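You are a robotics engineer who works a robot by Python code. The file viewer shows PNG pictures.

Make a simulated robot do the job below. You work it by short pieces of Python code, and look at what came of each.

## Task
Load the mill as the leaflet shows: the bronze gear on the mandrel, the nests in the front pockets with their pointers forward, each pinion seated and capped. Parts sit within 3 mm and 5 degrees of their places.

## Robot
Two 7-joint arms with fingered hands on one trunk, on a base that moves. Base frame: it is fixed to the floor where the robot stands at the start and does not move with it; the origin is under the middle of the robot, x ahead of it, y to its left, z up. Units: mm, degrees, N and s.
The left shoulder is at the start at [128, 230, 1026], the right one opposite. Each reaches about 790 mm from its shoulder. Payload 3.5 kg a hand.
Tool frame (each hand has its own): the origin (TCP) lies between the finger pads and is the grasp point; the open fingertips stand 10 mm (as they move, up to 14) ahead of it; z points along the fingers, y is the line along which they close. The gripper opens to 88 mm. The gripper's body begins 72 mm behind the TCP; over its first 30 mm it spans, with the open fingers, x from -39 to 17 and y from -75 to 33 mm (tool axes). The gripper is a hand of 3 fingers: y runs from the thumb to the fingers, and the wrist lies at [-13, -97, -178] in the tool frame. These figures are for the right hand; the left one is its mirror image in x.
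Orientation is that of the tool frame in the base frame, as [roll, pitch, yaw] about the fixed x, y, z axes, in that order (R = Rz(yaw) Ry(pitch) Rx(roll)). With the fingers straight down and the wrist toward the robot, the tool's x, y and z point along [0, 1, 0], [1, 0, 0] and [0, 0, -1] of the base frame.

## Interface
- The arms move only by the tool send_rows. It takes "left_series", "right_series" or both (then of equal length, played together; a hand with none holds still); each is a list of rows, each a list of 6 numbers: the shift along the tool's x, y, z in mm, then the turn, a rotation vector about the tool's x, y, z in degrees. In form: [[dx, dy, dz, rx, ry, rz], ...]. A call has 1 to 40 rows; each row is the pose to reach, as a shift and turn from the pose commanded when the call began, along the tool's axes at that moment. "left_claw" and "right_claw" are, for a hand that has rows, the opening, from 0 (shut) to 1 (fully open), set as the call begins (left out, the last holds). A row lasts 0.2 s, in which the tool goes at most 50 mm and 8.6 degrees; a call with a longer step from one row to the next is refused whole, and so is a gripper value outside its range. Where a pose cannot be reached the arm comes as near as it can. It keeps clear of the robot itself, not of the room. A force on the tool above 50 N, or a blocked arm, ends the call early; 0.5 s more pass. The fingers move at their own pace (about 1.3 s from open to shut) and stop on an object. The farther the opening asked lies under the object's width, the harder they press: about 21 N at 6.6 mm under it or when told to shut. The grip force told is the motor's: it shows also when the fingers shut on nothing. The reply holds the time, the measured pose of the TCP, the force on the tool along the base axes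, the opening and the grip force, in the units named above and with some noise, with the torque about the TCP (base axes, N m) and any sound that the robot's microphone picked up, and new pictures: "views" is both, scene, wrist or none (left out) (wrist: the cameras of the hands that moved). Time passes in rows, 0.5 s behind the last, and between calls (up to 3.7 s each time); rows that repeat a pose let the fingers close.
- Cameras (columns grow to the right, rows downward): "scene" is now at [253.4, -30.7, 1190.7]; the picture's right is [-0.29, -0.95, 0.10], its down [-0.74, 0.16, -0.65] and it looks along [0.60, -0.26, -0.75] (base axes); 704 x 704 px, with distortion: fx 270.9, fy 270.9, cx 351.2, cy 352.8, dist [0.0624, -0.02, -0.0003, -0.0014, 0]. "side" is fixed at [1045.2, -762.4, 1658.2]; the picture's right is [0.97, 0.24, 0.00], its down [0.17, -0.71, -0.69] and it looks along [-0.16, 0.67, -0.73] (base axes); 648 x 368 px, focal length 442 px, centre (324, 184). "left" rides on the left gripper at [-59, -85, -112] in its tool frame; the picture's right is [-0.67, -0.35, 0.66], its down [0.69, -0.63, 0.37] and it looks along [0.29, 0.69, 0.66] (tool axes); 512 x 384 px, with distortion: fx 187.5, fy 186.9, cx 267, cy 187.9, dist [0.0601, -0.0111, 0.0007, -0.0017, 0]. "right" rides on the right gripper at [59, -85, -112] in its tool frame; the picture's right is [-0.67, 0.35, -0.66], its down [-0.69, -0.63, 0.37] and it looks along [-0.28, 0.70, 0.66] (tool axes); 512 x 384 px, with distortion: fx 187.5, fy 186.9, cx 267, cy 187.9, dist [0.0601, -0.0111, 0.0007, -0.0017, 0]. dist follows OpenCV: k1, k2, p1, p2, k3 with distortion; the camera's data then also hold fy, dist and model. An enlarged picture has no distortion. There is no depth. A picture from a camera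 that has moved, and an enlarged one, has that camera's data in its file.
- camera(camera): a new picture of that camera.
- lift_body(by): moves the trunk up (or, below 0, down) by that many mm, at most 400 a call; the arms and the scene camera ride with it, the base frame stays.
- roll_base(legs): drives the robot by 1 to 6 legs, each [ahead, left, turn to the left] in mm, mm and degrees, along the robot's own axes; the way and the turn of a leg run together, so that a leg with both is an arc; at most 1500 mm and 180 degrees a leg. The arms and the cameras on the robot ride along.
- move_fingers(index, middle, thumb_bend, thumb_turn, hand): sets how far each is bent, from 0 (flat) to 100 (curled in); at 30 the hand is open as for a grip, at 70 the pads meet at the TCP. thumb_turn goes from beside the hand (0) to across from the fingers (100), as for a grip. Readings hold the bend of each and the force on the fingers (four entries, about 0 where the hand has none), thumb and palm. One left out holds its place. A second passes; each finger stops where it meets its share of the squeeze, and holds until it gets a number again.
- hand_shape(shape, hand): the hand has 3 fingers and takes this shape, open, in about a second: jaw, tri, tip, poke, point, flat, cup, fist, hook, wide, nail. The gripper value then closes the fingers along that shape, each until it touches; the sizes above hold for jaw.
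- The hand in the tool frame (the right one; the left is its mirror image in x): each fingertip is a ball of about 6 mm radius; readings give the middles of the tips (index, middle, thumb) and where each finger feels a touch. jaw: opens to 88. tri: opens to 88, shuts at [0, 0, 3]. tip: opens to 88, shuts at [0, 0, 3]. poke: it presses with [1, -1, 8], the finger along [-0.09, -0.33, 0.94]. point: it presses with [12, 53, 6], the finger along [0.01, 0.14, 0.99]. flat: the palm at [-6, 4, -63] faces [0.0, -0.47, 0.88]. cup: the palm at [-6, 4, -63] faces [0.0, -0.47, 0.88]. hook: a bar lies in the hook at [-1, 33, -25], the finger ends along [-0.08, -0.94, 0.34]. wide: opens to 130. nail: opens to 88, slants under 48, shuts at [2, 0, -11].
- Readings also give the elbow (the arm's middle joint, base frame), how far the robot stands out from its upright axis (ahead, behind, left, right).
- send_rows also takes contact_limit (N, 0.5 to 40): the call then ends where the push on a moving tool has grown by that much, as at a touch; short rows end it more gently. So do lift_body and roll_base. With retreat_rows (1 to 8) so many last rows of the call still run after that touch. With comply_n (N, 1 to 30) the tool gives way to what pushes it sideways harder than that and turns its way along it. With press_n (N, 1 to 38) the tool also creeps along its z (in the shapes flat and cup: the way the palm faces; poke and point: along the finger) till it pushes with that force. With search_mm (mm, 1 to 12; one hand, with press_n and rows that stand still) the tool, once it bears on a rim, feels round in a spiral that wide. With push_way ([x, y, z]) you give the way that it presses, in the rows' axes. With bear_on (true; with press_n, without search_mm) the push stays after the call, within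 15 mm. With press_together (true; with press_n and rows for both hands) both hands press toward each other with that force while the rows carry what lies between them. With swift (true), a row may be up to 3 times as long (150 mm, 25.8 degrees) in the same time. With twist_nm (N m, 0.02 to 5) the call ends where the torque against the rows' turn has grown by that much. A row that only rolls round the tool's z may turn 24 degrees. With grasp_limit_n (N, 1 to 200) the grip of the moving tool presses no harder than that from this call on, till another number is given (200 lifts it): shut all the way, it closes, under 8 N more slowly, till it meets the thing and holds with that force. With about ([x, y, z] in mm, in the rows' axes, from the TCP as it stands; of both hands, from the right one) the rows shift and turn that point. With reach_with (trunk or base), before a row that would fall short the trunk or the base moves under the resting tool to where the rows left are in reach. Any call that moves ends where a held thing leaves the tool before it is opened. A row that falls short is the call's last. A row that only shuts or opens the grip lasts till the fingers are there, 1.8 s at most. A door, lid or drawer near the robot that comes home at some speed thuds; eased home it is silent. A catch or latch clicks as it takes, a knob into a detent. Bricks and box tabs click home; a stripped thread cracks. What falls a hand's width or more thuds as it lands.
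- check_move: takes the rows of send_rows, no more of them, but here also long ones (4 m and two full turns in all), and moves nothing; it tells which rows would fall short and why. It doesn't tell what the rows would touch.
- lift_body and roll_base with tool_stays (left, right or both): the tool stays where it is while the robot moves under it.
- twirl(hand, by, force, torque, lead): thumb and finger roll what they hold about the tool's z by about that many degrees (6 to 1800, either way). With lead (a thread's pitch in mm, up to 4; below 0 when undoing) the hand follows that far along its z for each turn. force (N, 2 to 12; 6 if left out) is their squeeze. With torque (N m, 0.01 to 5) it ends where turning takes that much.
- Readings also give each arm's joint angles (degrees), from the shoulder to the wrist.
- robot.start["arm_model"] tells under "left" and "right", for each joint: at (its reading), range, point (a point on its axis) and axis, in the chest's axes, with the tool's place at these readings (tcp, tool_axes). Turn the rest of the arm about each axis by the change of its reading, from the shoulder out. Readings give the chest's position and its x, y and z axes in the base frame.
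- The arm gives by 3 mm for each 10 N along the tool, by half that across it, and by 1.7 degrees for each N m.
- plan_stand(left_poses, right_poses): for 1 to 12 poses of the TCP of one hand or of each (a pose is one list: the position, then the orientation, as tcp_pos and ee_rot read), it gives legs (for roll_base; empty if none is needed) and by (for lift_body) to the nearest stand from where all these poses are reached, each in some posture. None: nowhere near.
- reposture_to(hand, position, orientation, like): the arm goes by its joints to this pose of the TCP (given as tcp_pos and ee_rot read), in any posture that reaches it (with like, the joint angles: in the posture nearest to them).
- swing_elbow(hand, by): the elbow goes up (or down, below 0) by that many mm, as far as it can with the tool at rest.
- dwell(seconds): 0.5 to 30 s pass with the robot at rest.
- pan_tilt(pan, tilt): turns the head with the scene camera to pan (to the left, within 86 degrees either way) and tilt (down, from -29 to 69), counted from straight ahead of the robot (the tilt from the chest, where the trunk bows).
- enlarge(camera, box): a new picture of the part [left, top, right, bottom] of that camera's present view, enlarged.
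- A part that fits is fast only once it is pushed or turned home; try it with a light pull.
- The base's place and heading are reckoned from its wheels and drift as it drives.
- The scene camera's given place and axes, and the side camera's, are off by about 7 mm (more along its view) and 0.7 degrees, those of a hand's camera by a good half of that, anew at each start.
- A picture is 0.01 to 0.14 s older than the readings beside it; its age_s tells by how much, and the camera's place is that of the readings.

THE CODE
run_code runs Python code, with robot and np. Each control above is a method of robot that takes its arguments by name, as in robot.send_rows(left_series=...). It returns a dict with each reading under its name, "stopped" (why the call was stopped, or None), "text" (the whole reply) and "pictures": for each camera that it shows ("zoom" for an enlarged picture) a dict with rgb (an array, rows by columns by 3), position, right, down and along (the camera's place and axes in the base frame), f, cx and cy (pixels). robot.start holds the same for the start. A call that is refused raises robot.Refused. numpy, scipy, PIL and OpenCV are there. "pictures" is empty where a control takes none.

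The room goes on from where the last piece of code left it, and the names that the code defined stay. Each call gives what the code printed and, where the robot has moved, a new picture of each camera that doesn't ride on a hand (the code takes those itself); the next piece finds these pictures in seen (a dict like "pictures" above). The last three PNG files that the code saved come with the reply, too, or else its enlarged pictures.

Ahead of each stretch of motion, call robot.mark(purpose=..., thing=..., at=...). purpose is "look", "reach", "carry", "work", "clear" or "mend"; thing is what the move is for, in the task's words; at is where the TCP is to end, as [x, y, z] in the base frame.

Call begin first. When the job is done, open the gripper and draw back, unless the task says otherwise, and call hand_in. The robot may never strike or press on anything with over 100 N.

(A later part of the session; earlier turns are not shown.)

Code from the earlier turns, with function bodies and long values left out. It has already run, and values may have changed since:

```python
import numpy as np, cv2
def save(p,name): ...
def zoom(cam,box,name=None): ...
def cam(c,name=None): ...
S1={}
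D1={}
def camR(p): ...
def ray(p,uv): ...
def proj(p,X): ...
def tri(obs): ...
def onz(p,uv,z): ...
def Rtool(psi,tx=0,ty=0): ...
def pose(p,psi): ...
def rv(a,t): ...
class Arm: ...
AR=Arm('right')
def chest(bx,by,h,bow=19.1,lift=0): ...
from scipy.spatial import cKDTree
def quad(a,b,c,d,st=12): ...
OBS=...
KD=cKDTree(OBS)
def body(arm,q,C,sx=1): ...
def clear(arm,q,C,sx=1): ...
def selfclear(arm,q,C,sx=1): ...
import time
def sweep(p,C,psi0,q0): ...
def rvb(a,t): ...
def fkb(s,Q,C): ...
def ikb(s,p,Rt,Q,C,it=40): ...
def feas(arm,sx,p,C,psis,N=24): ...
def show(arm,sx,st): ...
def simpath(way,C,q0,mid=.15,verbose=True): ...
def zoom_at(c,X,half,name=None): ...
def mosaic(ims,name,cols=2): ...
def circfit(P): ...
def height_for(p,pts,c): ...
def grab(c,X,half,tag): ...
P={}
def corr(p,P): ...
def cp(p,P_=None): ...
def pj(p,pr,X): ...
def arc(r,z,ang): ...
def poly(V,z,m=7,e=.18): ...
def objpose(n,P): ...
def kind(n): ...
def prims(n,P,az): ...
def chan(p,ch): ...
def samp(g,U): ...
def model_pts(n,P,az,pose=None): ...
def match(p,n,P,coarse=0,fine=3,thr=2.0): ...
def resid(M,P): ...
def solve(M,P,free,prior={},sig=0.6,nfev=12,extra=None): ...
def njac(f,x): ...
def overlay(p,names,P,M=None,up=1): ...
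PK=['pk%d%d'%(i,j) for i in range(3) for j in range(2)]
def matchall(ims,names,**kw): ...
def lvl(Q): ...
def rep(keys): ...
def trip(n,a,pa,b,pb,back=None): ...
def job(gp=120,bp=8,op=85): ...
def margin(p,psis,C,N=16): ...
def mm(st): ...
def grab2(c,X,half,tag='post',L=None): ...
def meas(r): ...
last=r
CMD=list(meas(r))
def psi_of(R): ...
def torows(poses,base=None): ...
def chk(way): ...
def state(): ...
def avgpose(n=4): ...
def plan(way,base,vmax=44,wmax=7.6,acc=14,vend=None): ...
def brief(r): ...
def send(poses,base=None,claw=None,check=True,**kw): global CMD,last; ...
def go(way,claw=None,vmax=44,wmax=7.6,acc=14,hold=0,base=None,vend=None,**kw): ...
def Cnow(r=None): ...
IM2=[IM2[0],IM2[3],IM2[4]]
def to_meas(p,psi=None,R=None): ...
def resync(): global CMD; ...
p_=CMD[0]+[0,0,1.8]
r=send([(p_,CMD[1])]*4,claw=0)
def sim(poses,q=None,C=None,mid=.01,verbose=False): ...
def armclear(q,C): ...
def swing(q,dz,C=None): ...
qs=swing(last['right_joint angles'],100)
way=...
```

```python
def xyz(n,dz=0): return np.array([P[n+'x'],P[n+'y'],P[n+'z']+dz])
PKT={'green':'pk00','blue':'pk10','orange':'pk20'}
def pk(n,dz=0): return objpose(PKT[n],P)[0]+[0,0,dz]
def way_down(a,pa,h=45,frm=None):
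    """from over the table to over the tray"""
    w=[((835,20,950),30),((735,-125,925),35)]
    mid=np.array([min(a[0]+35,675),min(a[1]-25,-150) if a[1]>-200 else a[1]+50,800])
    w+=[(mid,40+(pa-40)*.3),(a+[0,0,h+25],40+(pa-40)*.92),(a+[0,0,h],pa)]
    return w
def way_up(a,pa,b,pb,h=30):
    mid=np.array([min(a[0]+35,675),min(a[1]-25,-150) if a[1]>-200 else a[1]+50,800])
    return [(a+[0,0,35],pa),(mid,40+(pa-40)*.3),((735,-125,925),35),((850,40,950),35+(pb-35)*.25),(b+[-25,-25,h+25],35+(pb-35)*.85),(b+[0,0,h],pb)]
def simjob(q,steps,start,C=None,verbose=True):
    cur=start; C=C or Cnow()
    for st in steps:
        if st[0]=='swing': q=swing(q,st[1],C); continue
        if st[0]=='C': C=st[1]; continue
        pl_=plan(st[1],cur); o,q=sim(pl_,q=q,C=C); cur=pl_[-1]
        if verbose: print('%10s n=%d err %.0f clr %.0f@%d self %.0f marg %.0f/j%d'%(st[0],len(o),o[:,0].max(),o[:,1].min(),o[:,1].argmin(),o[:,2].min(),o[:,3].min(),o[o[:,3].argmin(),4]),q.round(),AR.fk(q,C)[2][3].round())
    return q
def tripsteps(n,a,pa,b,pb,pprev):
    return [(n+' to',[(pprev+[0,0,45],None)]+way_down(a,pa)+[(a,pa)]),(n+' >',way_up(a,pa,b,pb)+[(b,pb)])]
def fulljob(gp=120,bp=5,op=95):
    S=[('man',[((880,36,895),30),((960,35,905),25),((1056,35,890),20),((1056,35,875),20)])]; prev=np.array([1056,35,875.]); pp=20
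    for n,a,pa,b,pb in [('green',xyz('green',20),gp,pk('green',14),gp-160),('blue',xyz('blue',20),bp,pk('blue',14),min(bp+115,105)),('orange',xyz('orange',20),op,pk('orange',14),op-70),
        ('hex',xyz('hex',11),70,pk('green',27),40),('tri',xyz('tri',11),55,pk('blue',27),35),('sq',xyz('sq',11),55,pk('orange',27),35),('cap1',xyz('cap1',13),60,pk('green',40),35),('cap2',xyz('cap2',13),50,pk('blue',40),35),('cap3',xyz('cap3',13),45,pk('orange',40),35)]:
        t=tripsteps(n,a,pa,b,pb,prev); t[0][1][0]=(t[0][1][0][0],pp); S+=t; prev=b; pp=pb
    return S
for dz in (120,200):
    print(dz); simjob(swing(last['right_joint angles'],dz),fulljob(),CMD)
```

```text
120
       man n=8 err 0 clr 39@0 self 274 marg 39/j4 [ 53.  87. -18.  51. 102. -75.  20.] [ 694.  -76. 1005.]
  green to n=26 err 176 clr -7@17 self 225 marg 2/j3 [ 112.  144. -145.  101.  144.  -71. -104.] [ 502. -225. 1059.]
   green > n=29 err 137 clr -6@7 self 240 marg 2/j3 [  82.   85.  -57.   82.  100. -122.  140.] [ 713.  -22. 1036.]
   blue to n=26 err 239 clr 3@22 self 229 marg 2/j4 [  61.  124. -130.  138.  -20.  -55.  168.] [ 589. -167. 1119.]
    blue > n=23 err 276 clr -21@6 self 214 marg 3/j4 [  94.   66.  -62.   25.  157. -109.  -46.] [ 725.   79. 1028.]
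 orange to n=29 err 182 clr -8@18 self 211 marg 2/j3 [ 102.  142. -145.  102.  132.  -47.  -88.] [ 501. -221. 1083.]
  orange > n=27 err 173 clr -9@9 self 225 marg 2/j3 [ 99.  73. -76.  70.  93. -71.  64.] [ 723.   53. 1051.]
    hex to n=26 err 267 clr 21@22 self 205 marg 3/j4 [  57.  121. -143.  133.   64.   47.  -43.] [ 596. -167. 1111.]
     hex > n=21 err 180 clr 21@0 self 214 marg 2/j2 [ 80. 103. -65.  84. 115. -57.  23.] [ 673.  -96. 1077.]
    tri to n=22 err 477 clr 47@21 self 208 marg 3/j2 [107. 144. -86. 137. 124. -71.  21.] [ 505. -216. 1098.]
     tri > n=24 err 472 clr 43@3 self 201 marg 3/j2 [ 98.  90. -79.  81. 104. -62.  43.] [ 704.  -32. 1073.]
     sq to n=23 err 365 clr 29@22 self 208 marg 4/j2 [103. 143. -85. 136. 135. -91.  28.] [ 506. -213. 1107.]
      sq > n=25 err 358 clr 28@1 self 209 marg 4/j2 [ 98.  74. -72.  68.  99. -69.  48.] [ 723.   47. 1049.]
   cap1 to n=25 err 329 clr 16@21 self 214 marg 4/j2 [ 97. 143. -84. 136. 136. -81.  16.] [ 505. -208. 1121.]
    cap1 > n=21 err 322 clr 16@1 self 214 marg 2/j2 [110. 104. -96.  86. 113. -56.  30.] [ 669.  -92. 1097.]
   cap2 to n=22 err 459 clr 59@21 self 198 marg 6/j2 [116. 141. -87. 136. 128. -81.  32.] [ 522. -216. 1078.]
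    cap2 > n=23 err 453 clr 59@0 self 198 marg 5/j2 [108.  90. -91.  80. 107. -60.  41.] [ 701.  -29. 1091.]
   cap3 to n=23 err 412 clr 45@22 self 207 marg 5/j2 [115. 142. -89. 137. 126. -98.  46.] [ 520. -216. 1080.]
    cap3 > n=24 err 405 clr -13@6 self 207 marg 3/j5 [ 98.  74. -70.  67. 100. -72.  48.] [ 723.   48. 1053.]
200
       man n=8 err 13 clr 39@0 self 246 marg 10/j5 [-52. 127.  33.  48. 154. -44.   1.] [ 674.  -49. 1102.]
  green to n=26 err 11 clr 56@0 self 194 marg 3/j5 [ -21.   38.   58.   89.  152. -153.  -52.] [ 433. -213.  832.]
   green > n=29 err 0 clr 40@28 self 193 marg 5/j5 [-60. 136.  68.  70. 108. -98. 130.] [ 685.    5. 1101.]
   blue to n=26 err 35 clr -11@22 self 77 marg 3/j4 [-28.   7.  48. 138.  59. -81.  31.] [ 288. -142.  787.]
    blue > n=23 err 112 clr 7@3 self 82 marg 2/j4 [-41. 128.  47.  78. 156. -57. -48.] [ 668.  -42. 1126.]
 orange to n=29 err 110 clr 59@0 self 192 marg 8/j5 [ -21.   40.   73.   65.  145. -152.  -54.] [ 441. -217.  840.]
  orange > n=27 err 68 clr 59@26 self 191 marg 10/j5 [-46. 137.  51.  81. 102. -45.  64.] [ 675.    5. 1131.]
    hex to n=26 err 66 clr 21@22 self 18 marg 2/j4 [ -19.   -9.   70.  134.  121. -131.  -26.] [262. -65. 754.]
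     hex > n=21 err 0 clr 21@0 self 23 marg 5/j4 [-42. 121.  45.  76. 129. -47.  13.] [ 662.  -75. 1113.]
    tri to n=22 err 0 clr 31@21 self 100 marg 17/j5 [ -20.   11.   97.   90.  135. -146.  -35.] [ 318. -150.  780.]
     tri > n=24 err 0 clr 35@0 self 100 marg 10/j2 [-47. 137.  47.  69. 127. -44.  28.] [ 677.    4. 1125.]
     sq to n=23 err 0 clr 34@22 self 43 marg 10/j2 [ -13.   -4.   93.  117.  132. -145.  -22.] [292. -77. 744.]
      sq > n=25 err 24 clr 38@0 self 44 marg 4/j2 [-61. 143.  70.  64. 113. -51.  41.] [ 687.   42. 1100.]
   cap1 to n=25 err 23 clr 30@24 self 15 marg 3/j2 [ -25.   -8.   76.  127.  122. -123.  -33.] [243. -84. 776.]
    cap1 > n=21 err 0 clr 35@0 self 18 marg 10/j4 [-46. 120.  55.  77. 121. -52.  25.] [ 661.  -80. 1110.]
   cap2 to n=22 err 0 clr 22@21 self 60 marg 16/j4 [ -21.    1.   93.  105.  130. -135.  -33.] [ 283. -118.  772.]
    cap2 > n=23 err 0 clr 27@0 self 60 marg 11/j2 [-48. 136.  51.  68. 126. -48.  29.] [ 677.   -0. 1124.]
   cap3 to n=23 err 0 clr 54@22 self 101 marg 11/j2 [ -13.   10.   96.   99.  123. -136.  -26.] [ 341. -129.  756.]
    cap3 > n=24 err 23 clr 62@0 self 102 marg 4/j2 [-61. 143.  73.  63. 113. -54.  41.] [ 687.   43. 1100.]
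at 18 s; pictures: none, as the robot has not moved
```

```python
for dz in (130,150,170):
    qs=swing(last['right_joint angles'],dz)
    for s in (20,0):
        print(dz,s,qs.round())
        S=fulljob(op=110); S[0]=('man',[((880,36,895),30),((960,35,905),15+s/2),((1056,35,890),s),((1056,35,875),s)]); S[1][1][0]=(S[1][1][0][0],s)
        simjob(qs,S[:3],CMD)
```

```text
130 20 [-15.  77.  48. 106. 100. -84.  40.]
       man n=8 err 0 clr 39@0 self 274 marg 39/j4 [ 53.  87. -18.  51. 102. -75.  20.] [ 694.  -76. 1005.]
  green to n=26 err 215 clr -12@14 self 225 marg 2/j5 [  99.  142. -138.   99.  162.  -74. -116.] [ 502. -219. 1092.]
   green > n=29 err 110 clr 21@11 self 228 marg 2/j5 [  92.   87.  -71.   82.  102. -116.  138.] [ 711.  -21. 1056.]
130 0 [-15.  77.  48. 106. 100. -84.  40.]
       man n=9 err 0 clr 37@0 self 231 marg 13/j2 [-51. 134.  25.  46. 147. -45.  30.] [ 680.  -19. 1107.]
  green to n=26 err 0 clr 53@0 self 195 marg 3/j5 [ -21.   38.   58.   89.  152. -153.  -52.] [ 433. -213.  832.]
   green > n=29 err 0 clr 40@28 self 193 marg 5/j5 [-60. 136.  68.  70. 108. -98. 130.] [ 685.    5. 1101.]
150 20 [-20.  80.  50. 105. 100. -79.  39.]
       man n=8 err 1 clr 39@0 self 241 marg 2/j1 [-64. 130.  45.  38. 160. -50.  -3.] [ 683.  -34. 1085.]
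  green to n=26 err 0 clr 53@0 self 194 marg 2/j5 [ -21.   38.   58.   89.  152. -154.  -51.] [ 434. -211.  830.]
   green > n=29 err 0 clr 40@28 self 193 marg 5/j5 [-60. 136.  67.  70. 109. -98. 130.] [ 685.    6. 1102.]
150 0 [-20.  80.  50. 105. 100. -79.  39.]
       man n=9 err 0 clr 37@0 self 232 marg 14/j2 [-51. 133.  27.  46. 145. -45.  31.] [ 680.  -21. 1106.]
  green to n=26 err 0 clr 53@0 self 195 marg 3/j5 [ -22.   38.   58.   89.  151. -152.  -52.] [ 433. -213.  833.]
   green > n=29 err 0 clr 40@28 self 193 marg 5/j1 [-61. 136.  68.  70. 108. -98. 130.] [ 685.    5. 1101.]
170 20 [-27.  82.  52. 105. 101. -74.  38.]
       man n=8 err 41 clr 39@0 self 260 marg 27/j2 [-24. 120.  13.  66. 133. -39.  15.] [ 654.  -91. 1117.]
  green to n=26 err 39 clr 62@14 self 194 marg 3/j5 [ -21.   38.   58.   89.  152. -153.  -52.] [ 433. -212.  831.]
   green > n=29 err 0 clr 40@28 self 193 marg 5/j5 [-60. 136.  67.  70. 108. -98. 130.] [ 685.    5. 1101.]
170 0 [-27.  82.  52. 105. 101. -74.  38.]
       man n=9 err 0 clr 37@0 self 235 marg 13/j1 [-53. 132.  32.  46. 141. -46.  33.] [ 680.  -26. 1103.]
  green to n=26 err 0 clr 53@0 self 195 marg 3/j5 [ -21.   38.   58.   89.  152. -154.  -51.] [ 433. -212.  831.]
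   green > n=29 err 0 clr 40@28 self 193 marg 5/j5 [-60. 136.  67.  70. 108. -98. 130.] [ 685.    5. 1102.]
at 18 s; pictures: none, as the robot has not moved
```

```python
robot.mark(purpose="carry", thing="bronze gear", at=[1057,35,874])
r=robot.swing_elbow(hand='right',by=170); last=r; brief(r); resync()
way=[((880,36,892),30),((960,35,903),15),((1056.5,35.5,888),0)]
o,q=sim(plan(way,CMD),verbose=True)
print(robot.check_move(right_series=torows(plan(way,CMD)))['text'])
```

```text
stop: None | tcp [881.3  36.1 860.1] rot [-179.9, 0.1, 120.1] psi 30.1 | F [-0.8, -0.2, 2.2] T [-0.09, 0.09, 0.02] | w 75.9 gf 20.7 ff [13.3, 6.8, 0.0, 0.0, 21.7, 0.0] 
   q [-25.2, 82.0, 51.4, 104.9, 100.4, -74.7, 38.5] elbow [584.5, -208.7, 993.5] chest [220.2, 191.4, 1011.3] t 20.0
[881.  36. 871.] 30 [  0.  38. 292.  40.   4.] [-25.  83.  52. 104. 101. -75.  39.] [ 586. -206. 1001.]
[881.  36. 894.] 30 [  0.  61. 293.  41.   1.] [-25.  84.  56. 103. 104. -79.  40.] [ 589. -203. 1009.]
[914.  35. 901.] 23 [  0.  68. 293.  42.   1.] [-24.  90.  52.  96. 103. -77.  44.] [ 606. -187. 1028.]
[953.  35. 903.] 16 [  0.  70. 289.  44.   1.] [-22.  98.  44.  86. 103. -71.  47.] [ 626. -163. 1056.]
[995.  35. 901.] 9 [  0.  68. 274.  36.   2.] [-23. 111.  32.  74. 110. -60.  46.] [ 645. -122. 1096.]
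[1028.   35.  895.] 4 [  0.  62. 250.  23.   2.] [-35. 124.  25.  60. 128. -48.  38.] [ 662.  -66. 1122.]
[1049.   35.  890.] 1 [  0.  57. 237.  16.   2.] [-47. 131.  28.  50. 139. -47.  34.] [ 674.  -35. 1115.]
[1056.   36.  888.] 0 [  0.  55. 233.  14.   2.] [-52. 133.  30.  45. 143. -48.  32.] [ 679.  -24. 1108.]
every row is in reach
right fingertips at the last pose, as now bent (base frame): [[1098.0, 39.0, 886.0], [1097.0, 24.0, 887.0], [1010.0, 33.0, 887.0]]
at 20 s; pictures: scene, side
```

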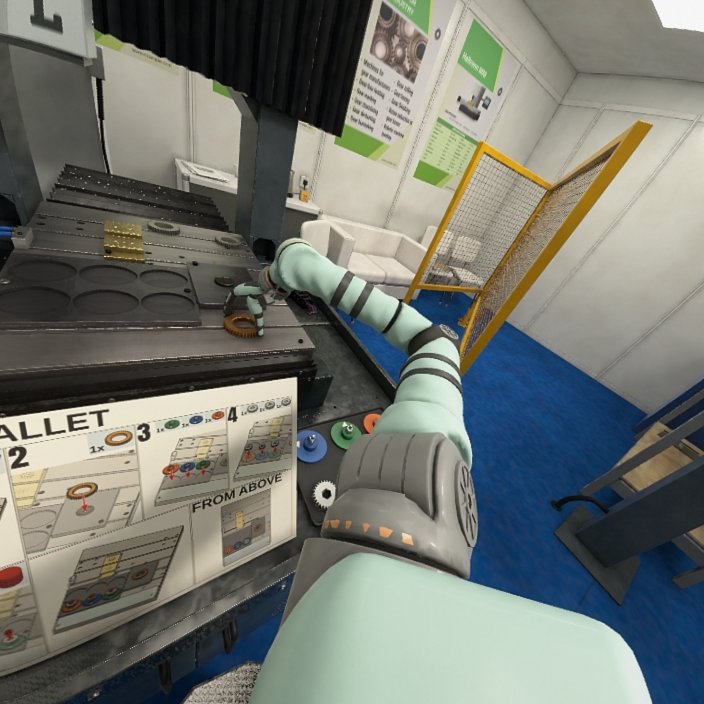

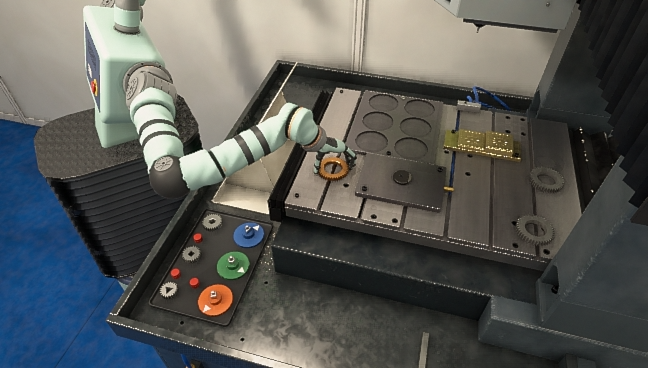

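```python
IM4=[]
p=grab2('scene',(620,-110,660),58,L=IM4); p['skip']=PK+['gear','man','orange','sq','tri','cap1','cap2','cap3']
r=go([((880,36,892),30),((960,35,903),15),((1056.5,35.5,888),0)],vmax=36,acc=11)
pr=cam('right','z1.png')
G5=[]
grab2('right',meas(r)[0]+[0,0,-10],70,L=G5); grab2('side',meas(r)[0],54,L=G5); grab2('scene',meas(r)[0],40,L=G5)
mosaic(G5,'z2.png',3)
```

```text
rows 9
stop: None | tcp [1055.    36.1  889.9] rot [180.0, 0.0, 89.7] psi -0.3 | F [0.0, 0.3, -2.4] T [0.0, -0.01, -0.01] | w 75.5 gf 20.9 ff [13.9, 6.1, 0.0, 0.0, 19.7, 0.1] 
   q [-48.0, 130.1, 32.1, 48.3, 136.4, -49.8, 36.0] elbow [676.4, -35.2, 1111.0] chest [221.6, 193.2, 1009.5] t 22.3
   > right joints allow a turn about the tool's z of: [40.0, -20.0]
at 22 s; pictures: scene, side, z1.png
```

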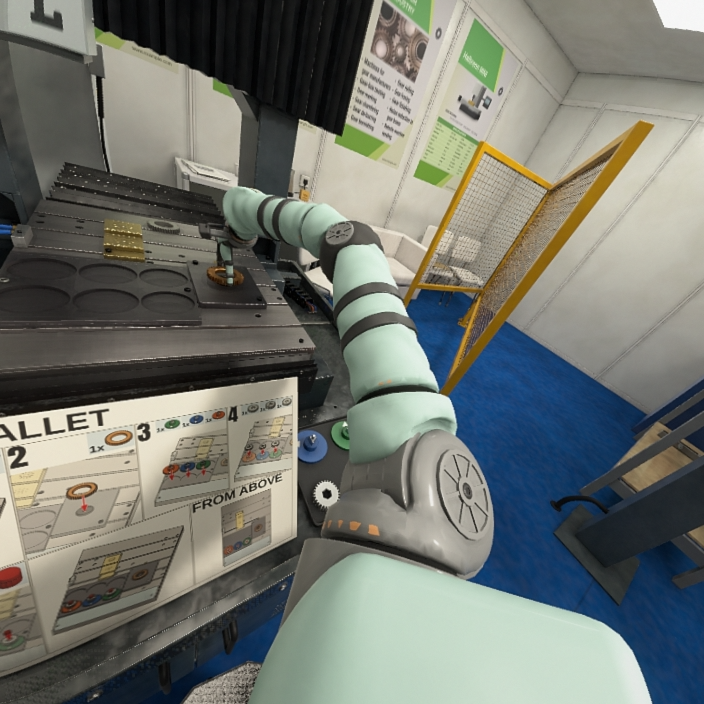

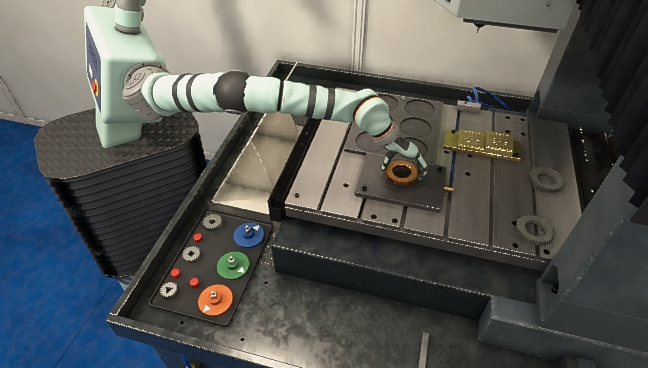

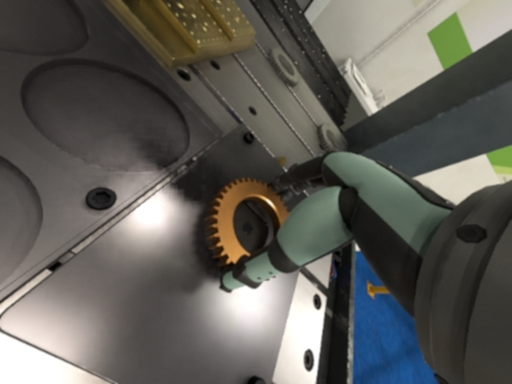

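```python
def newobj(n,t,th=0,tilt=True):
    P[n+'x'],P[n+'y'],P[n+'z']=map(float,t); P[n+'t']=float(th)
    if tilt: P[n+'a']=0.;P[n+'b']=0.
pm,Rm=meas(last)
newobj('gear_h',pm+Rm@[-1.4,-.7,10.5])
mosaic([overlay(p,['gear_h','man'],P) for p in G5],'z2.png',2)
def fitobj(ims,n,keys='xyzab',prior={},coarse=8,thr=2,fine=3):
    MM=matchall(ims,[n],coarse=coarse,fine=fine,thr=thr)
    for it in range(3):
        s=solve(MM,P,[n+k for k in keys],prior,sig=[1.5,.5,.5][it],nfev=15); MM=matchall(ims,[n],fine=fine,thr=thr)
    print(n,' '.join('%s=%.2f(%.2f)'%(k,P[n+k],s[n+k]) for k in keys),[(m['p']['cam'],round(m['frac'],2),round(float(np.median(np.abs(x))),2)) for m,x in zip(MM,resid(MM,P))]); return MM
MM=fitobj(G5,'gear_h',prior={'gear_ha':(0,1.5),'gear_hb':(0,1.5)})
print(xyz('man'),Rm.T@(xyz('gear_h')-pm))
mosaic([overlay(p,['gear_h','man'],P) for p in G5],'z2.png',2)
save(overlay(G5[0],['gear_h','man'],P,up=2),'z1.png')
```

```text
gear_h x=1055.11(0.19) y=34.48(0.14) z=877.72(0.18) a=-0.40(0.31) b=-1.23(0.29) [('right', np.float64(0.96), 0.16), ('side', np.float64(0.98), 1.26)]
[1056.89   34.55  868.95] [-1.61  0.11 12.18]
at 22 s; pictures: z2.png, z1.png
```

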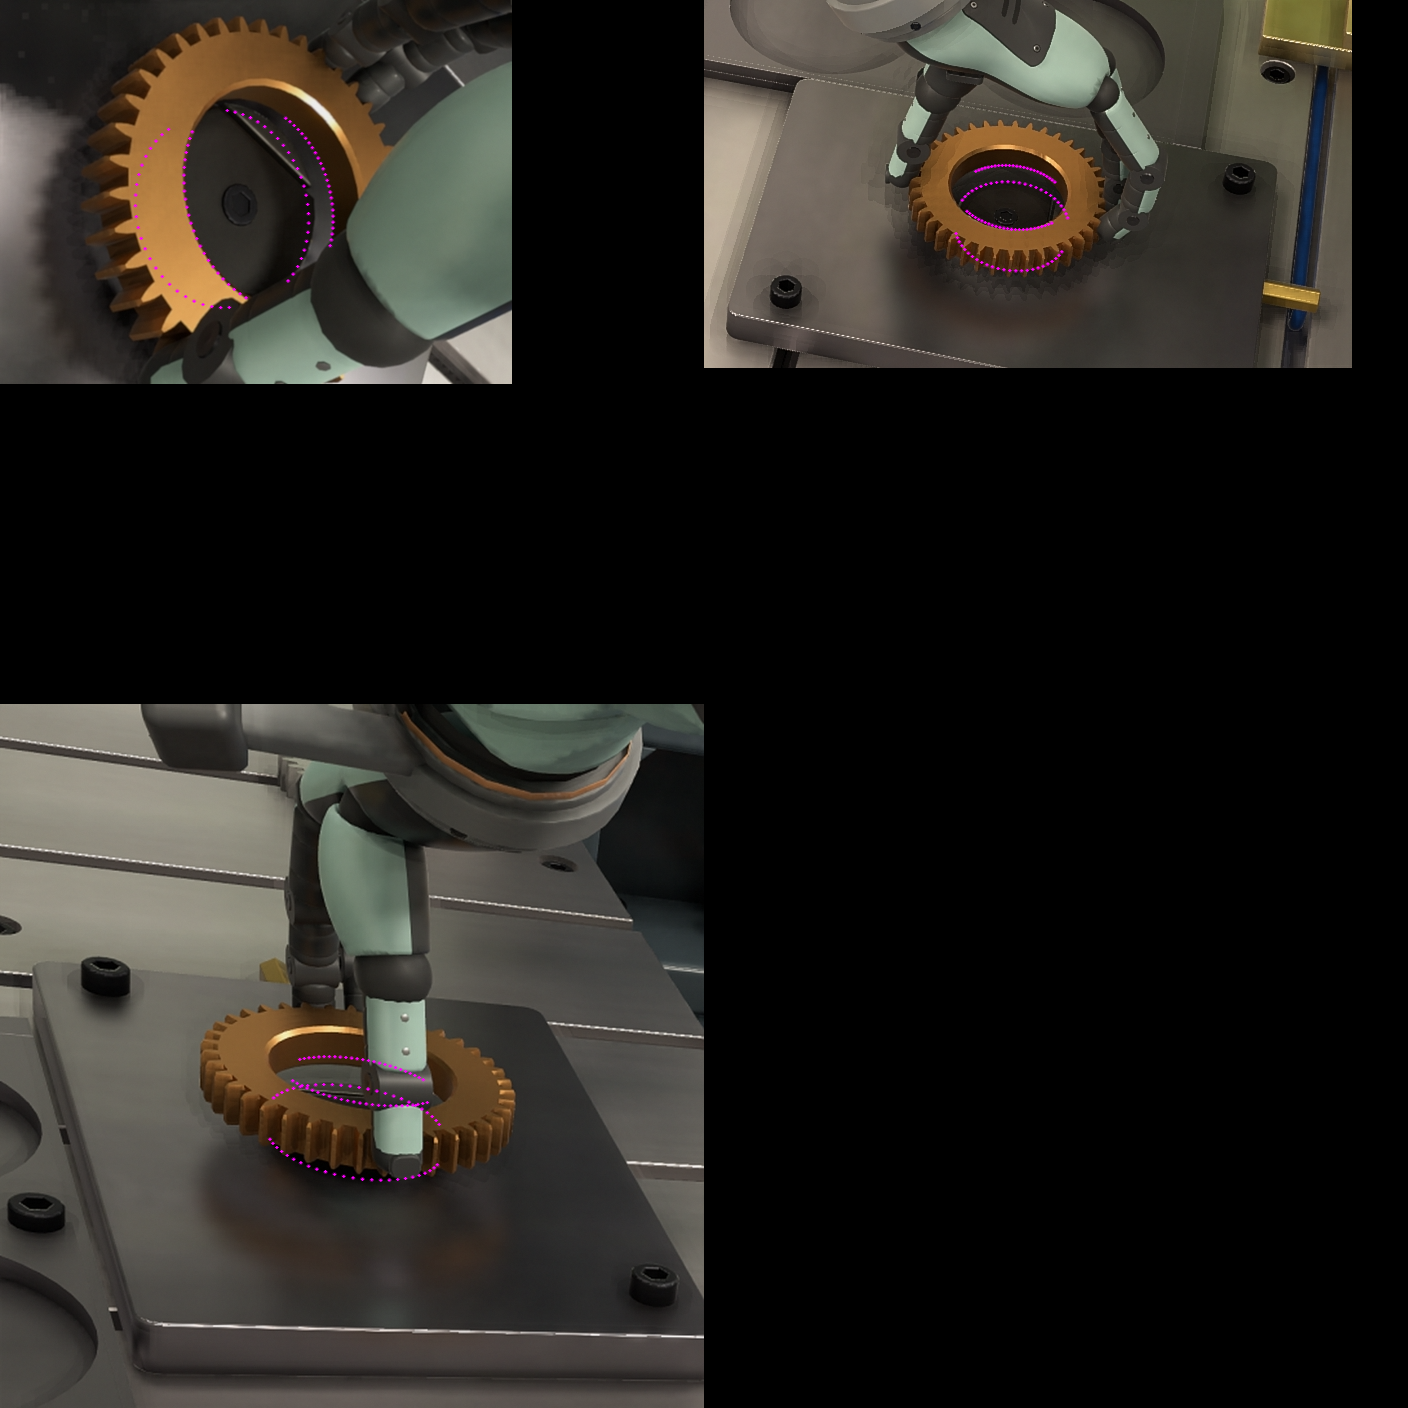

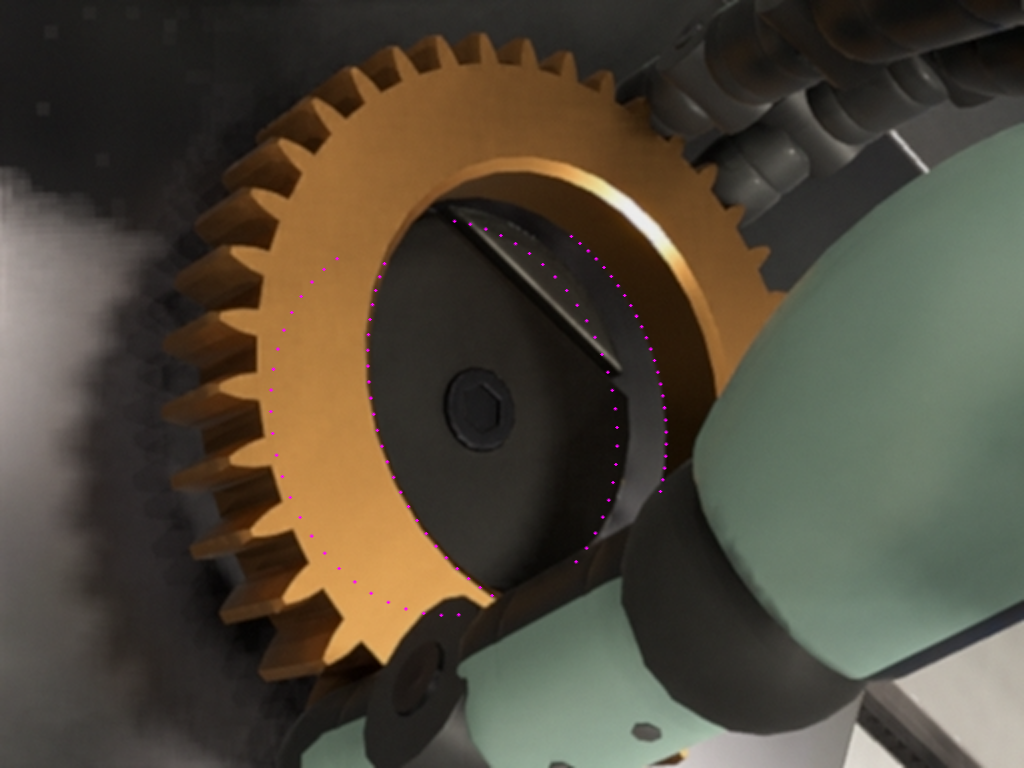

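```python
S1['c'].update(cam='scene',tag='pre'); D1['b'].update(cam='side',tag='pre')
ob=[(cp(G5[0]),(239.3,204.3)),(cp(G5[1]),(303,215.5)),(cp(S1['c']),(360,273)),(cp(D1['b']),(410,167)),(cp(IM2[2]),(287,186.5))]
print(tri(ob)); print(tri(ob[:2]))
c0=tri(ob)[0]
E=np.array([(622,372),(628,410),(622,480),(605,525),(585,290),(540,238),(490,212)])/2-.25
for z in (c0[2]-2,c0[2]-1,c0[2]): print(z,np.linalg.norm(onz(cp(G5[0]),E,z)[:,:2]-c0[:2],axis=1))
c=cv2.resize(G5[1]['rgb'][130:290,200:420],None,fx=4,fy=4,interpolation=cv2.INTER_CUBIC); save(c,'z1.png')
c=cv2.resize(D1['b']['rgb'][120:230,350:480],None,fx=6,fy=6,interpolation=cv2.INTER_CUBIC); save(c,'z2.png')
```

```text
(array([1054.25,   34.38,  871.17]), array([1.27, 0.26, 0.54, 0.9 , 0.44]))
(array([1054.87,   34.41,  871.73]), array([0.48, 0.48]))
869.1701479753619 [27.38 26.72 25.02 23.76 28.14 28.65 28.02]
870.1701479753619 [26.41 25.77 24.2  23.08 27.22 27.86 27.41]
871.1701479753619 [25.44 24.83 23.38 22.42 26.31 27.09 26.82]
at 22 s; pictures: z1.png, z2.png
```

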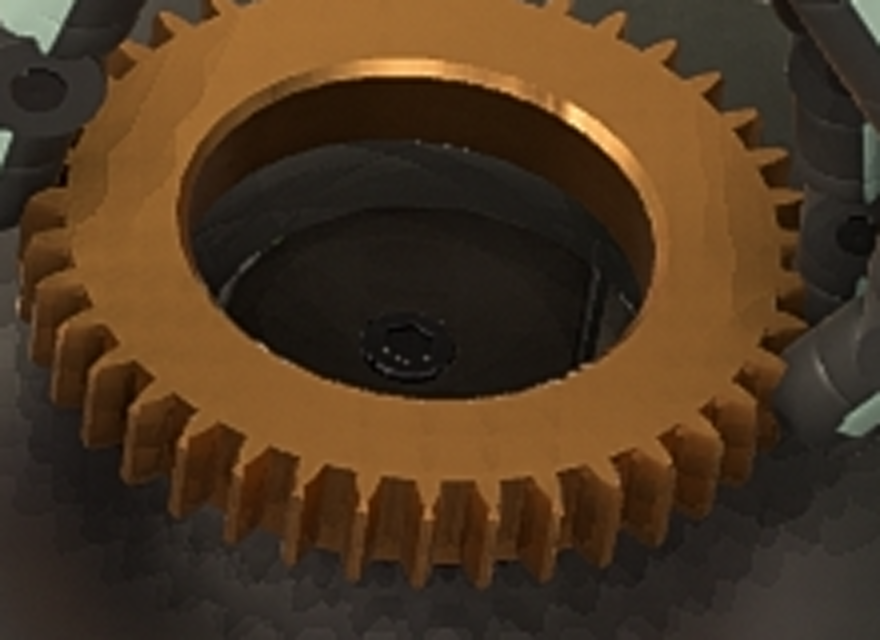

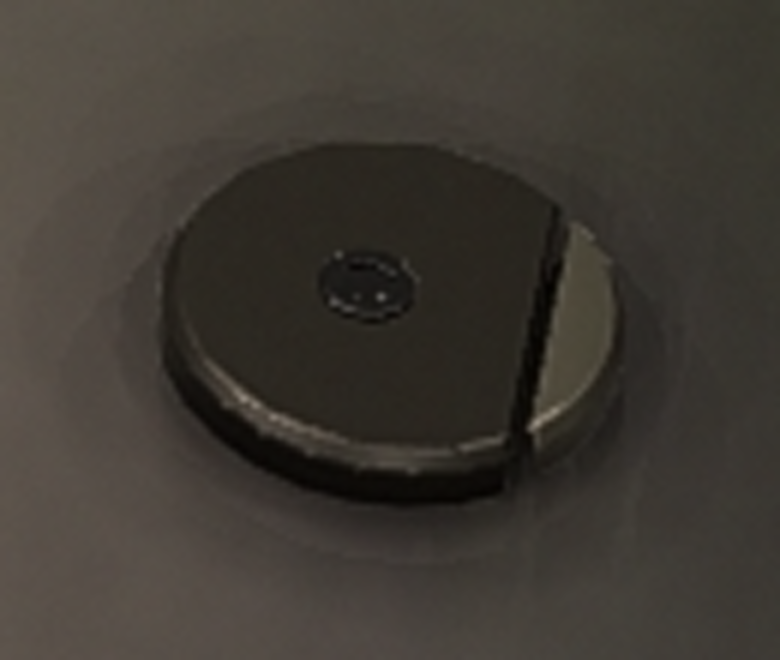

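```python
def rel(steps,n=None,**kw):
    """steps: list of (dx,dy,dz[,dpsi]) in base axes from the commanded pose, one row each"""
    ps_=[(CMD[0]+np.array(s[:3],float),rv((0,0,1),np.radians(s[3] if len(s)>3 else 0))@CMD[1]) for s in steps]
    return send(ps_,**kw)
r=rel([(1.5,0,-1),(2.5,0,-3),(2.5,0,-5.5),(2.5,0,-8),(2.5,0,-10.5),(2.5,0,-13),(2.5,0,-15),(2.5,0,-17)],contact_limit=7)
G5=[]
grab2('right',meas(r)[0]+[0,0,-10],70,L=G5); grab2('side',meas(r)[0],54,L=G5); grab2('scene',meas(r)[0],40,L=G5)
mosaic(G5,'z2.png',2)
```

```text
stop: stopped in row 8 (right hand): the force on the tool changed by as much as was asked; the commanded pose now lies on the row's line, as far along as the tool got | tcp [1058.2   35.3  877.1] rot [-179.8, 0.0, 89.7] psi -0.3 | F [1.1, 0.9, 0.8] T [-0.02, 0.11, -0.04] | w 75.5 gf 21.2 ff [14.2, 6.5, 0.1, 0.0, 20.3, 0.1] 
   q [-52.3, 131.3, 33.5, 46.2, 139.0, -48.2, 33.9] elbow [678.8, -28.6, 1102.1] chest [221.1, 193.4, 1009.4] t 24.6
   > right joints allow a turn about the tool's z of: [40.0, -20.0]
   > stopped in row 8 (right hand): the force on the tool changed by as much as was asked; the commanded pose now lies on the row's line, as far along as the tool got
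at 25 s; pictures: scene, side, z2.png
```

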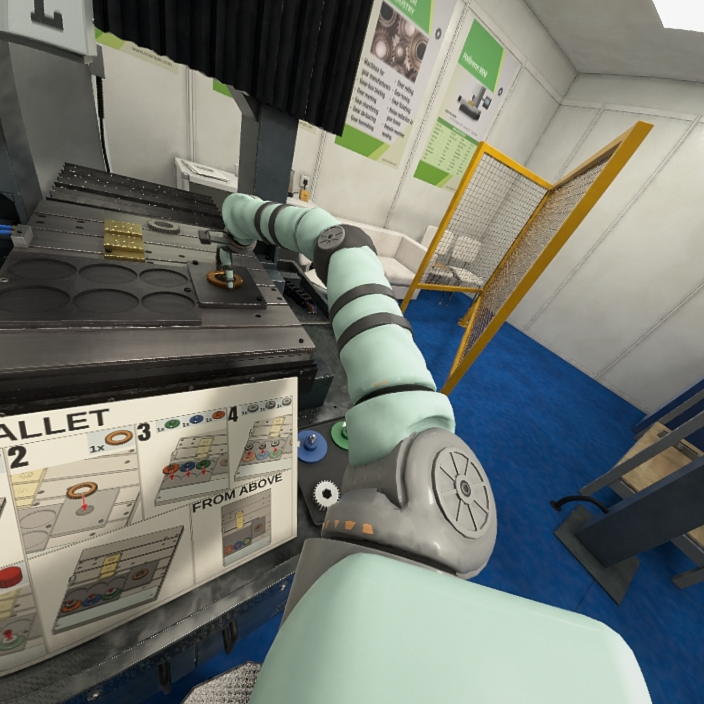

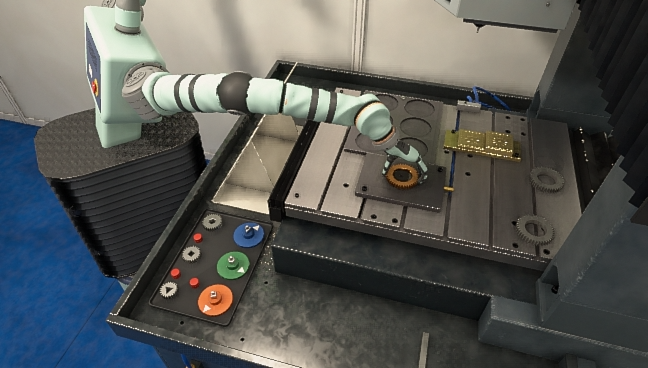

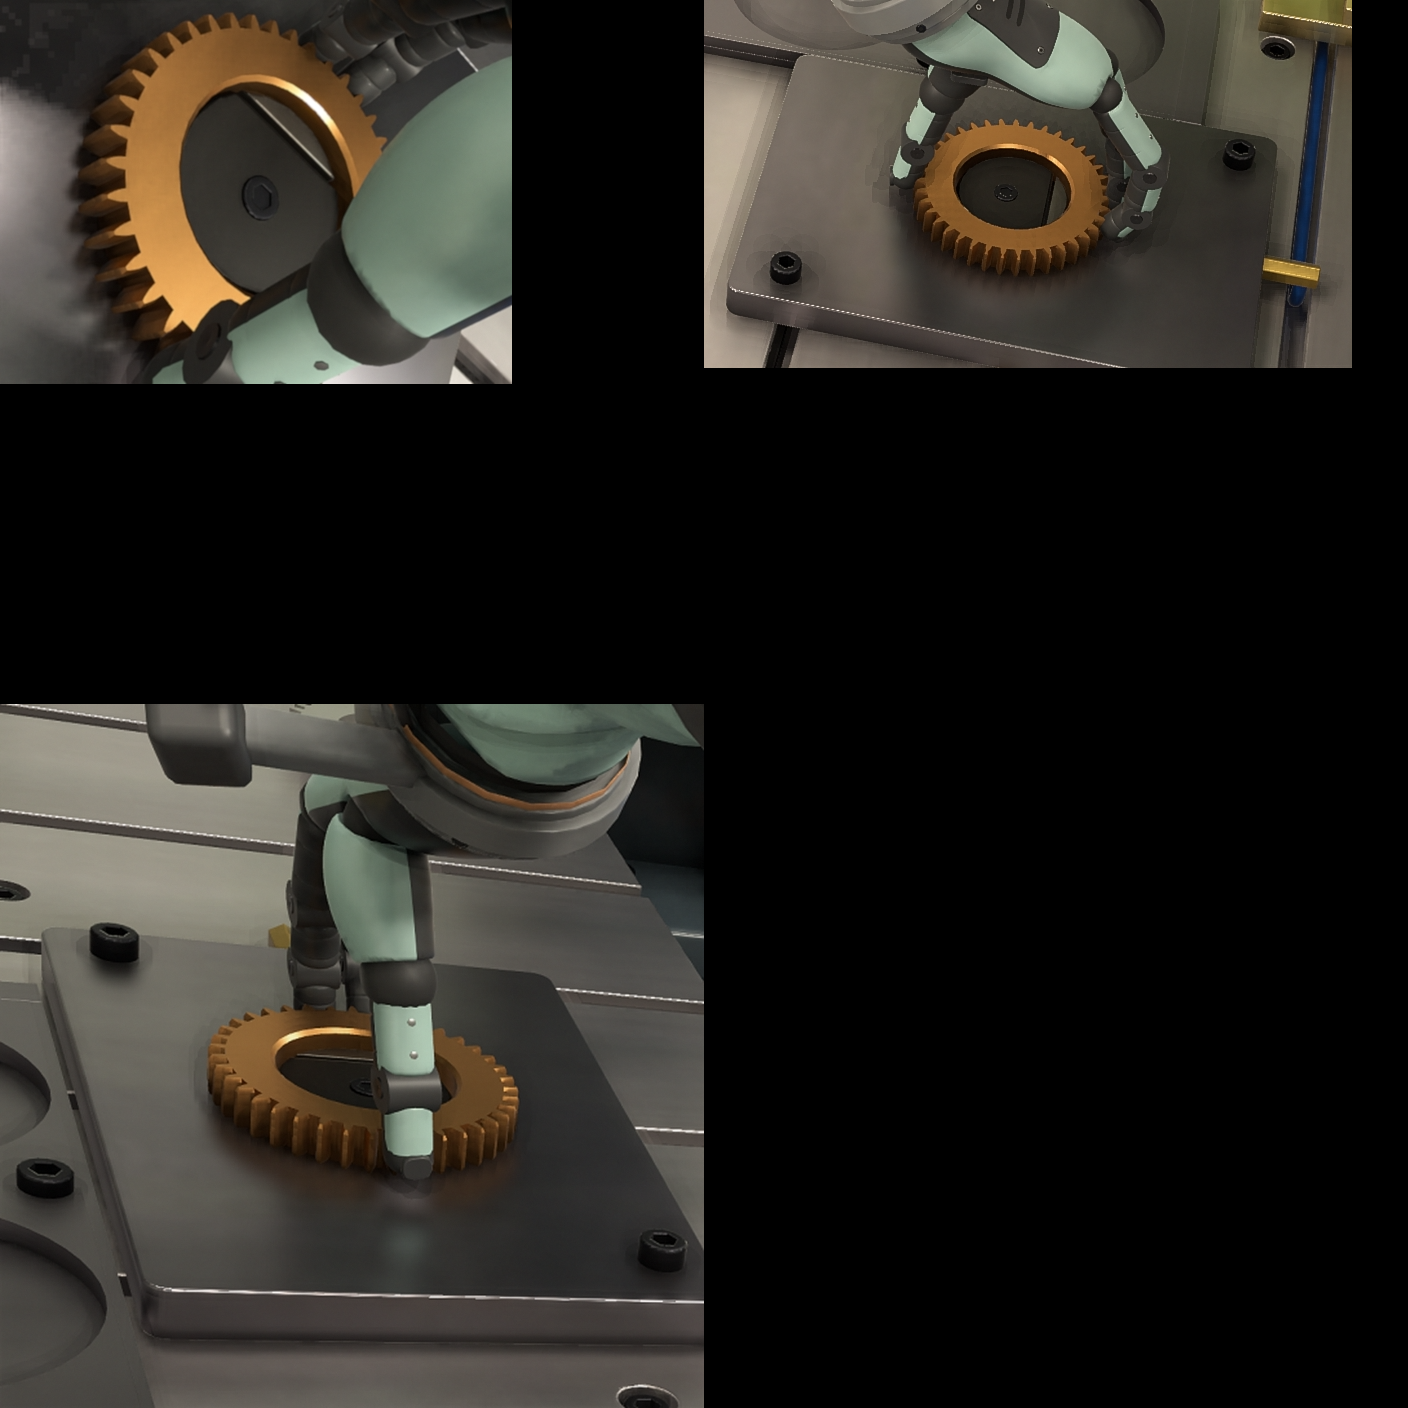

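```python
pm,Rm=meas(last)
newobj('gear_h',pm+Rm@[-1.6,0,12])
MM=fitobj(G5,'gear_h',prior={'gear_ha':(0,1.5),'gear_hb':(0,1.5)})
print(tri([(cp(G5[1]),(81,270+1)),(cp(G5[2]),(662,1256-704))])[0])
print('plate top corners',tri([(cp(G5[1]),(25,288)),(cp(S1['c']),(520,396))]))
OBS2=np.vstack([OBS,quad((940,-55,866),(945,105,866),(1165,100,866),(1160,-60,866)),quad((888,110,860),(895,395,860),(1130,390,860),(1125,105,860))]); KD=cKDTree(OBS2)
def cost(o,L):
    return 3*o[:,0].max()+2*max(0,30-o[:,1].min())+1*max(0,40-o[:,2].min())+2*max(0,16-o[:,3].min())+.7*L
def optimise(mk,x0,sig,q,start,C=None,n=120,seed=0,verbose=True):
    rg=np.random.default_rng(seed); x0=np.array(x0,float); sig=np.array(sig,float)
    def ev(x):
        qq=q; cur=start; tot=0; outs=[]
        for w in mk(x):
            pl_=plan(w,cur); o,qq=sim(pl_,q=qq,C=C); cur=pl_[-1]; tot+=cost(o[:-1] if o[-1,0]<1 and 0 else o,len(o)); outs.append((o,qq))
        return tot+.3*(((x-x0)/sig)**2).sum(),outs
    x=x0.copy(); best,outs=ev(x)
    for i in range(n):
        y=x+sig*rg.normal(size=len(x))*(rg.random(len(x))<.35)*.7; y=np.clip(y,x0-2*sig,x0+2*sig); c,o2=ev(y)
        if c<best: best,x,outs=c,y,o2
    if verbose:
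        print('best',round(best,1),x.round(1))
        for o,qq in outs: print('  n=%d err %.0f clr %.0f@%d self %.0f marg %.0f/j%d@%d'%(len(o),o[:,0].max(),o[:,1].min(),o[:,1].argmin(),o[:,2].min(),o[:,3].min(),o[o[:,3].argmin(),4],o[:,3].argmin()),qq.round(),AR.fk(qq,C or Cnow())[2][3].round())
    return x
a=xyz('green',22.5); b=pk('green',16)
def mk(x):
    gp=x[0]; pb=gp-160.1
    return [[(CMD[0]+[0,0,30],0),((930,-10+x[1],935),15+x[2]),((760+x[3],-140+x[4],905),40+x[5]),((680,-185+x[6],800),70+x[7]),(a+[0,0,65],gp-8),(a+[0,0,45],gp),(a,gp)],
            [(a+[0,0,35],gp),((675,-175+x[8],790),65+x[9]),((735+x[10],-125+x[11],915),35+x[12]),((860,40+x[13],935),5+x[14]),(b+[-15,-15,45],pb+6),(b+[0,0,22],pb),(b,pb)]]
t0=time.time()
xg=optimise(mk,[112]+[0]*14,[8,20,10,20,20,10,15,10,15,10,15,20,10,20,10],last['right_joint angles'],CMD); print(time.time()-t0)
```

```text
gear_h x=1057.76(0.22) y=35.87(0.31) z=864.19(0.15) a=1.25(0.62) b=-0.76(0.44) [('right', np.float64(0.54), 0.16), ('side', np.float64(0.56), 0.67), ('scene', np.float64(0.56), 0.34)]
[972.03 -25.72 864.71]
plate top corners (array([951.47, -38.05, 862.6 ]), array([0.22, 0.22]))
best 68.6 [101.7 -28.   20.   19.4   2.9  14.1   6.3   0.5 -15.8   2.7 -14.8  -0.5   3.3   1.4  -5. ]
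  n=21 err 0 clr 35@13 self 188 marg 12/j5@17 [ -21.   33.   64.   91.  144. -144.  -46.] [ 413. -201.  816.]
  n=26 err 0 clr 32@25 self 191 marg 4/j2@25 [ -62.  143.   67.   58.  120. -111.  146.] [ 689.   43. 1094.]
13.169487953186035
at 25 s; pictures: none, as the robot has not moved
```

```python
def chkways(ways,start=None):
    cur=start or CMD; allp=[]
    for w in ways: pl_=plan(w,cur); cur=pl_[-1]; allp+=pl_
    idx=np.unique(np.linspace(0,len(allp)-1,min(40,len(allp))).round().astype(int))
    return robot.check_move(right_series=torows([allp[i] for i in idx]))['text'].split('\nright fingertips')[0]
for gp in (104,110,116,122):
    x=xg.copy(); x[0]=gp; W=mk(x); print(gp,chkways(W)); simjob(last['right_joint angles'],[('a',W[0]),('b',W[1])],CMD)
```

```text
104 every row is in reach
         a n=22 err 0 clr 36@13 self 191 marg 11/j5 [ -21.   34.   63.   91.  145. -144.  -47.] [ 415. -204.  819.]
         b n=26 err 0 clr 32@25 self 192 marg 4/j1 [ -62.  142.   68.   60.  118. -110.  144.] [ 689.   38. 1094.]
110 every row is in reach
         a n=23 err 0 clr 37@13 self 196 marg 9/j5 [ -22.   36.   61.   90.  147. -146.  -50.] [ 422. -209.  827.]
         b n=26 err 0 clr 34@25 self 192 marg 4/j1 [ -62.  140.   70.   64.  114. -106.  139.] [ 688.   24. 1095.]
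116 every row is in reach
         a n=23 err 0 clr 35@13 self 197 marg 6/j5 [ -22.   38.   59.   89.  150. -149.  -52.] [ 428. -213.  833.]
         b n=26 err 0 clr 34@25 self 193 marg 3/j1 [ -63.  137.   71.   68.  110. -103.  134.] [ 687.   11. 1096.]
122 every row is in reach
         a n=24 err 0 clr 34@13 self 198 marg 4/j5 [ -23.   40.   56.   89.  151. -150.  -55.] [ 435. -217.  841.]
         b n=26 err 0 clr 34@25 self 193 marg 3/j1 [-63. 135.  73.  71. 106. -99. 129.] [ 686.   -2. 1095.]
at 25 s; pictures: scene, side
```

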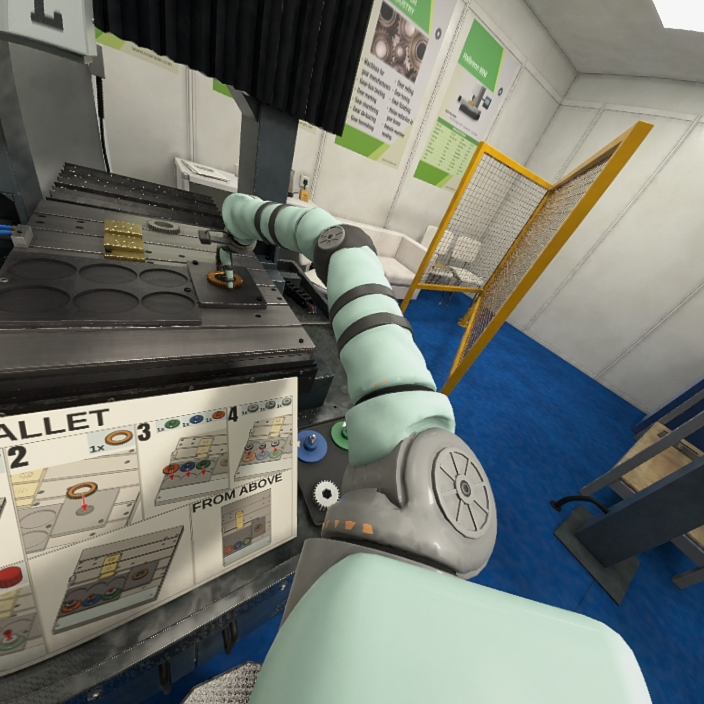

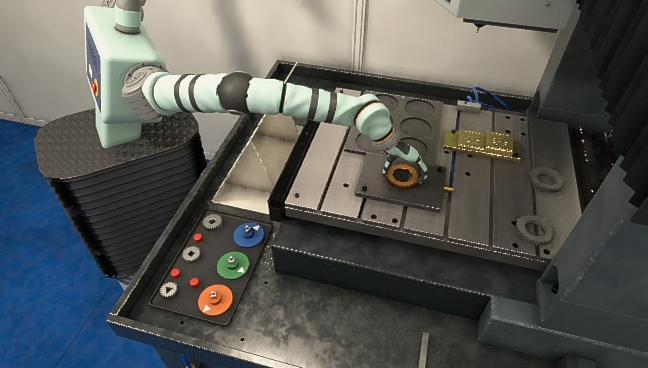

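```python
robot.mark(purpose="clear", thing="bronze gear", at=list(map(float,CMD[0]+[0,0,28])))
r=rel([(0,0,0),(0,0,0),(0,0,5),(0,0,16),(-2,0,28)],claw=1)
x=xg.copy(); x[0]=112; W=mk(x)
robot.mark(purpose="reach", thing="green nest", at=list(map(float,a)))
w=W[0][1:-1]
o,q=sim(plan(w,CMD)); print(o[:,0].max(),o[:,1].min(),o[:,3].min())
r=go(w,claw=.6)
pr=cam('right','z1.png')
```

```text
stop: None | tcp [1053.6   34.   905.2] rot [-180.0, 0.1, 89.6] psi -0.4 | F [-0.1, 1.0, -0.6] T [-0.02, -0.01, -0.03] | w 87.9 gf 0.1 ff [0.0, 0.0, 0.1, 0.1, 0.0, 0.1] 
   q [-45.5, 129.5, 32.1, 48.0, 135.9, -52.4, 36.5] elbow [673.6, -37.3, 1111.7] chest [221.2, 191.8, 1009.5] t 28.0
   > right joints allow a turn about the tool's z of: [40.0, -20.0]
0.0036645592573916782 36.74187192078627 8.792689637166944
rows 21
stop: None | tcp [ 657.6 -184.4  706.2] rot [179.8, 0.5, -157.9] psi 112.1 | F [-0.3, -0.6, 0.3] T [0.02, 0.01, 0.0] | w 53.6 gf 0.0 ff [0.0, 0.0, 0.0, 0.1, 0.0, 0.0] 
   q [-32.9, 42.6, 58.9, 93.7, 151.7, -134.1, -56.9] elbow [414.1, -239.8, 880.8] chest [220.8, 191.3, 1006.7] t 33.3
   > right joints allow a turn about the tool's z of: [330.0, -150.0]
at 33 s; pictures: scene, side, z1.png
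```

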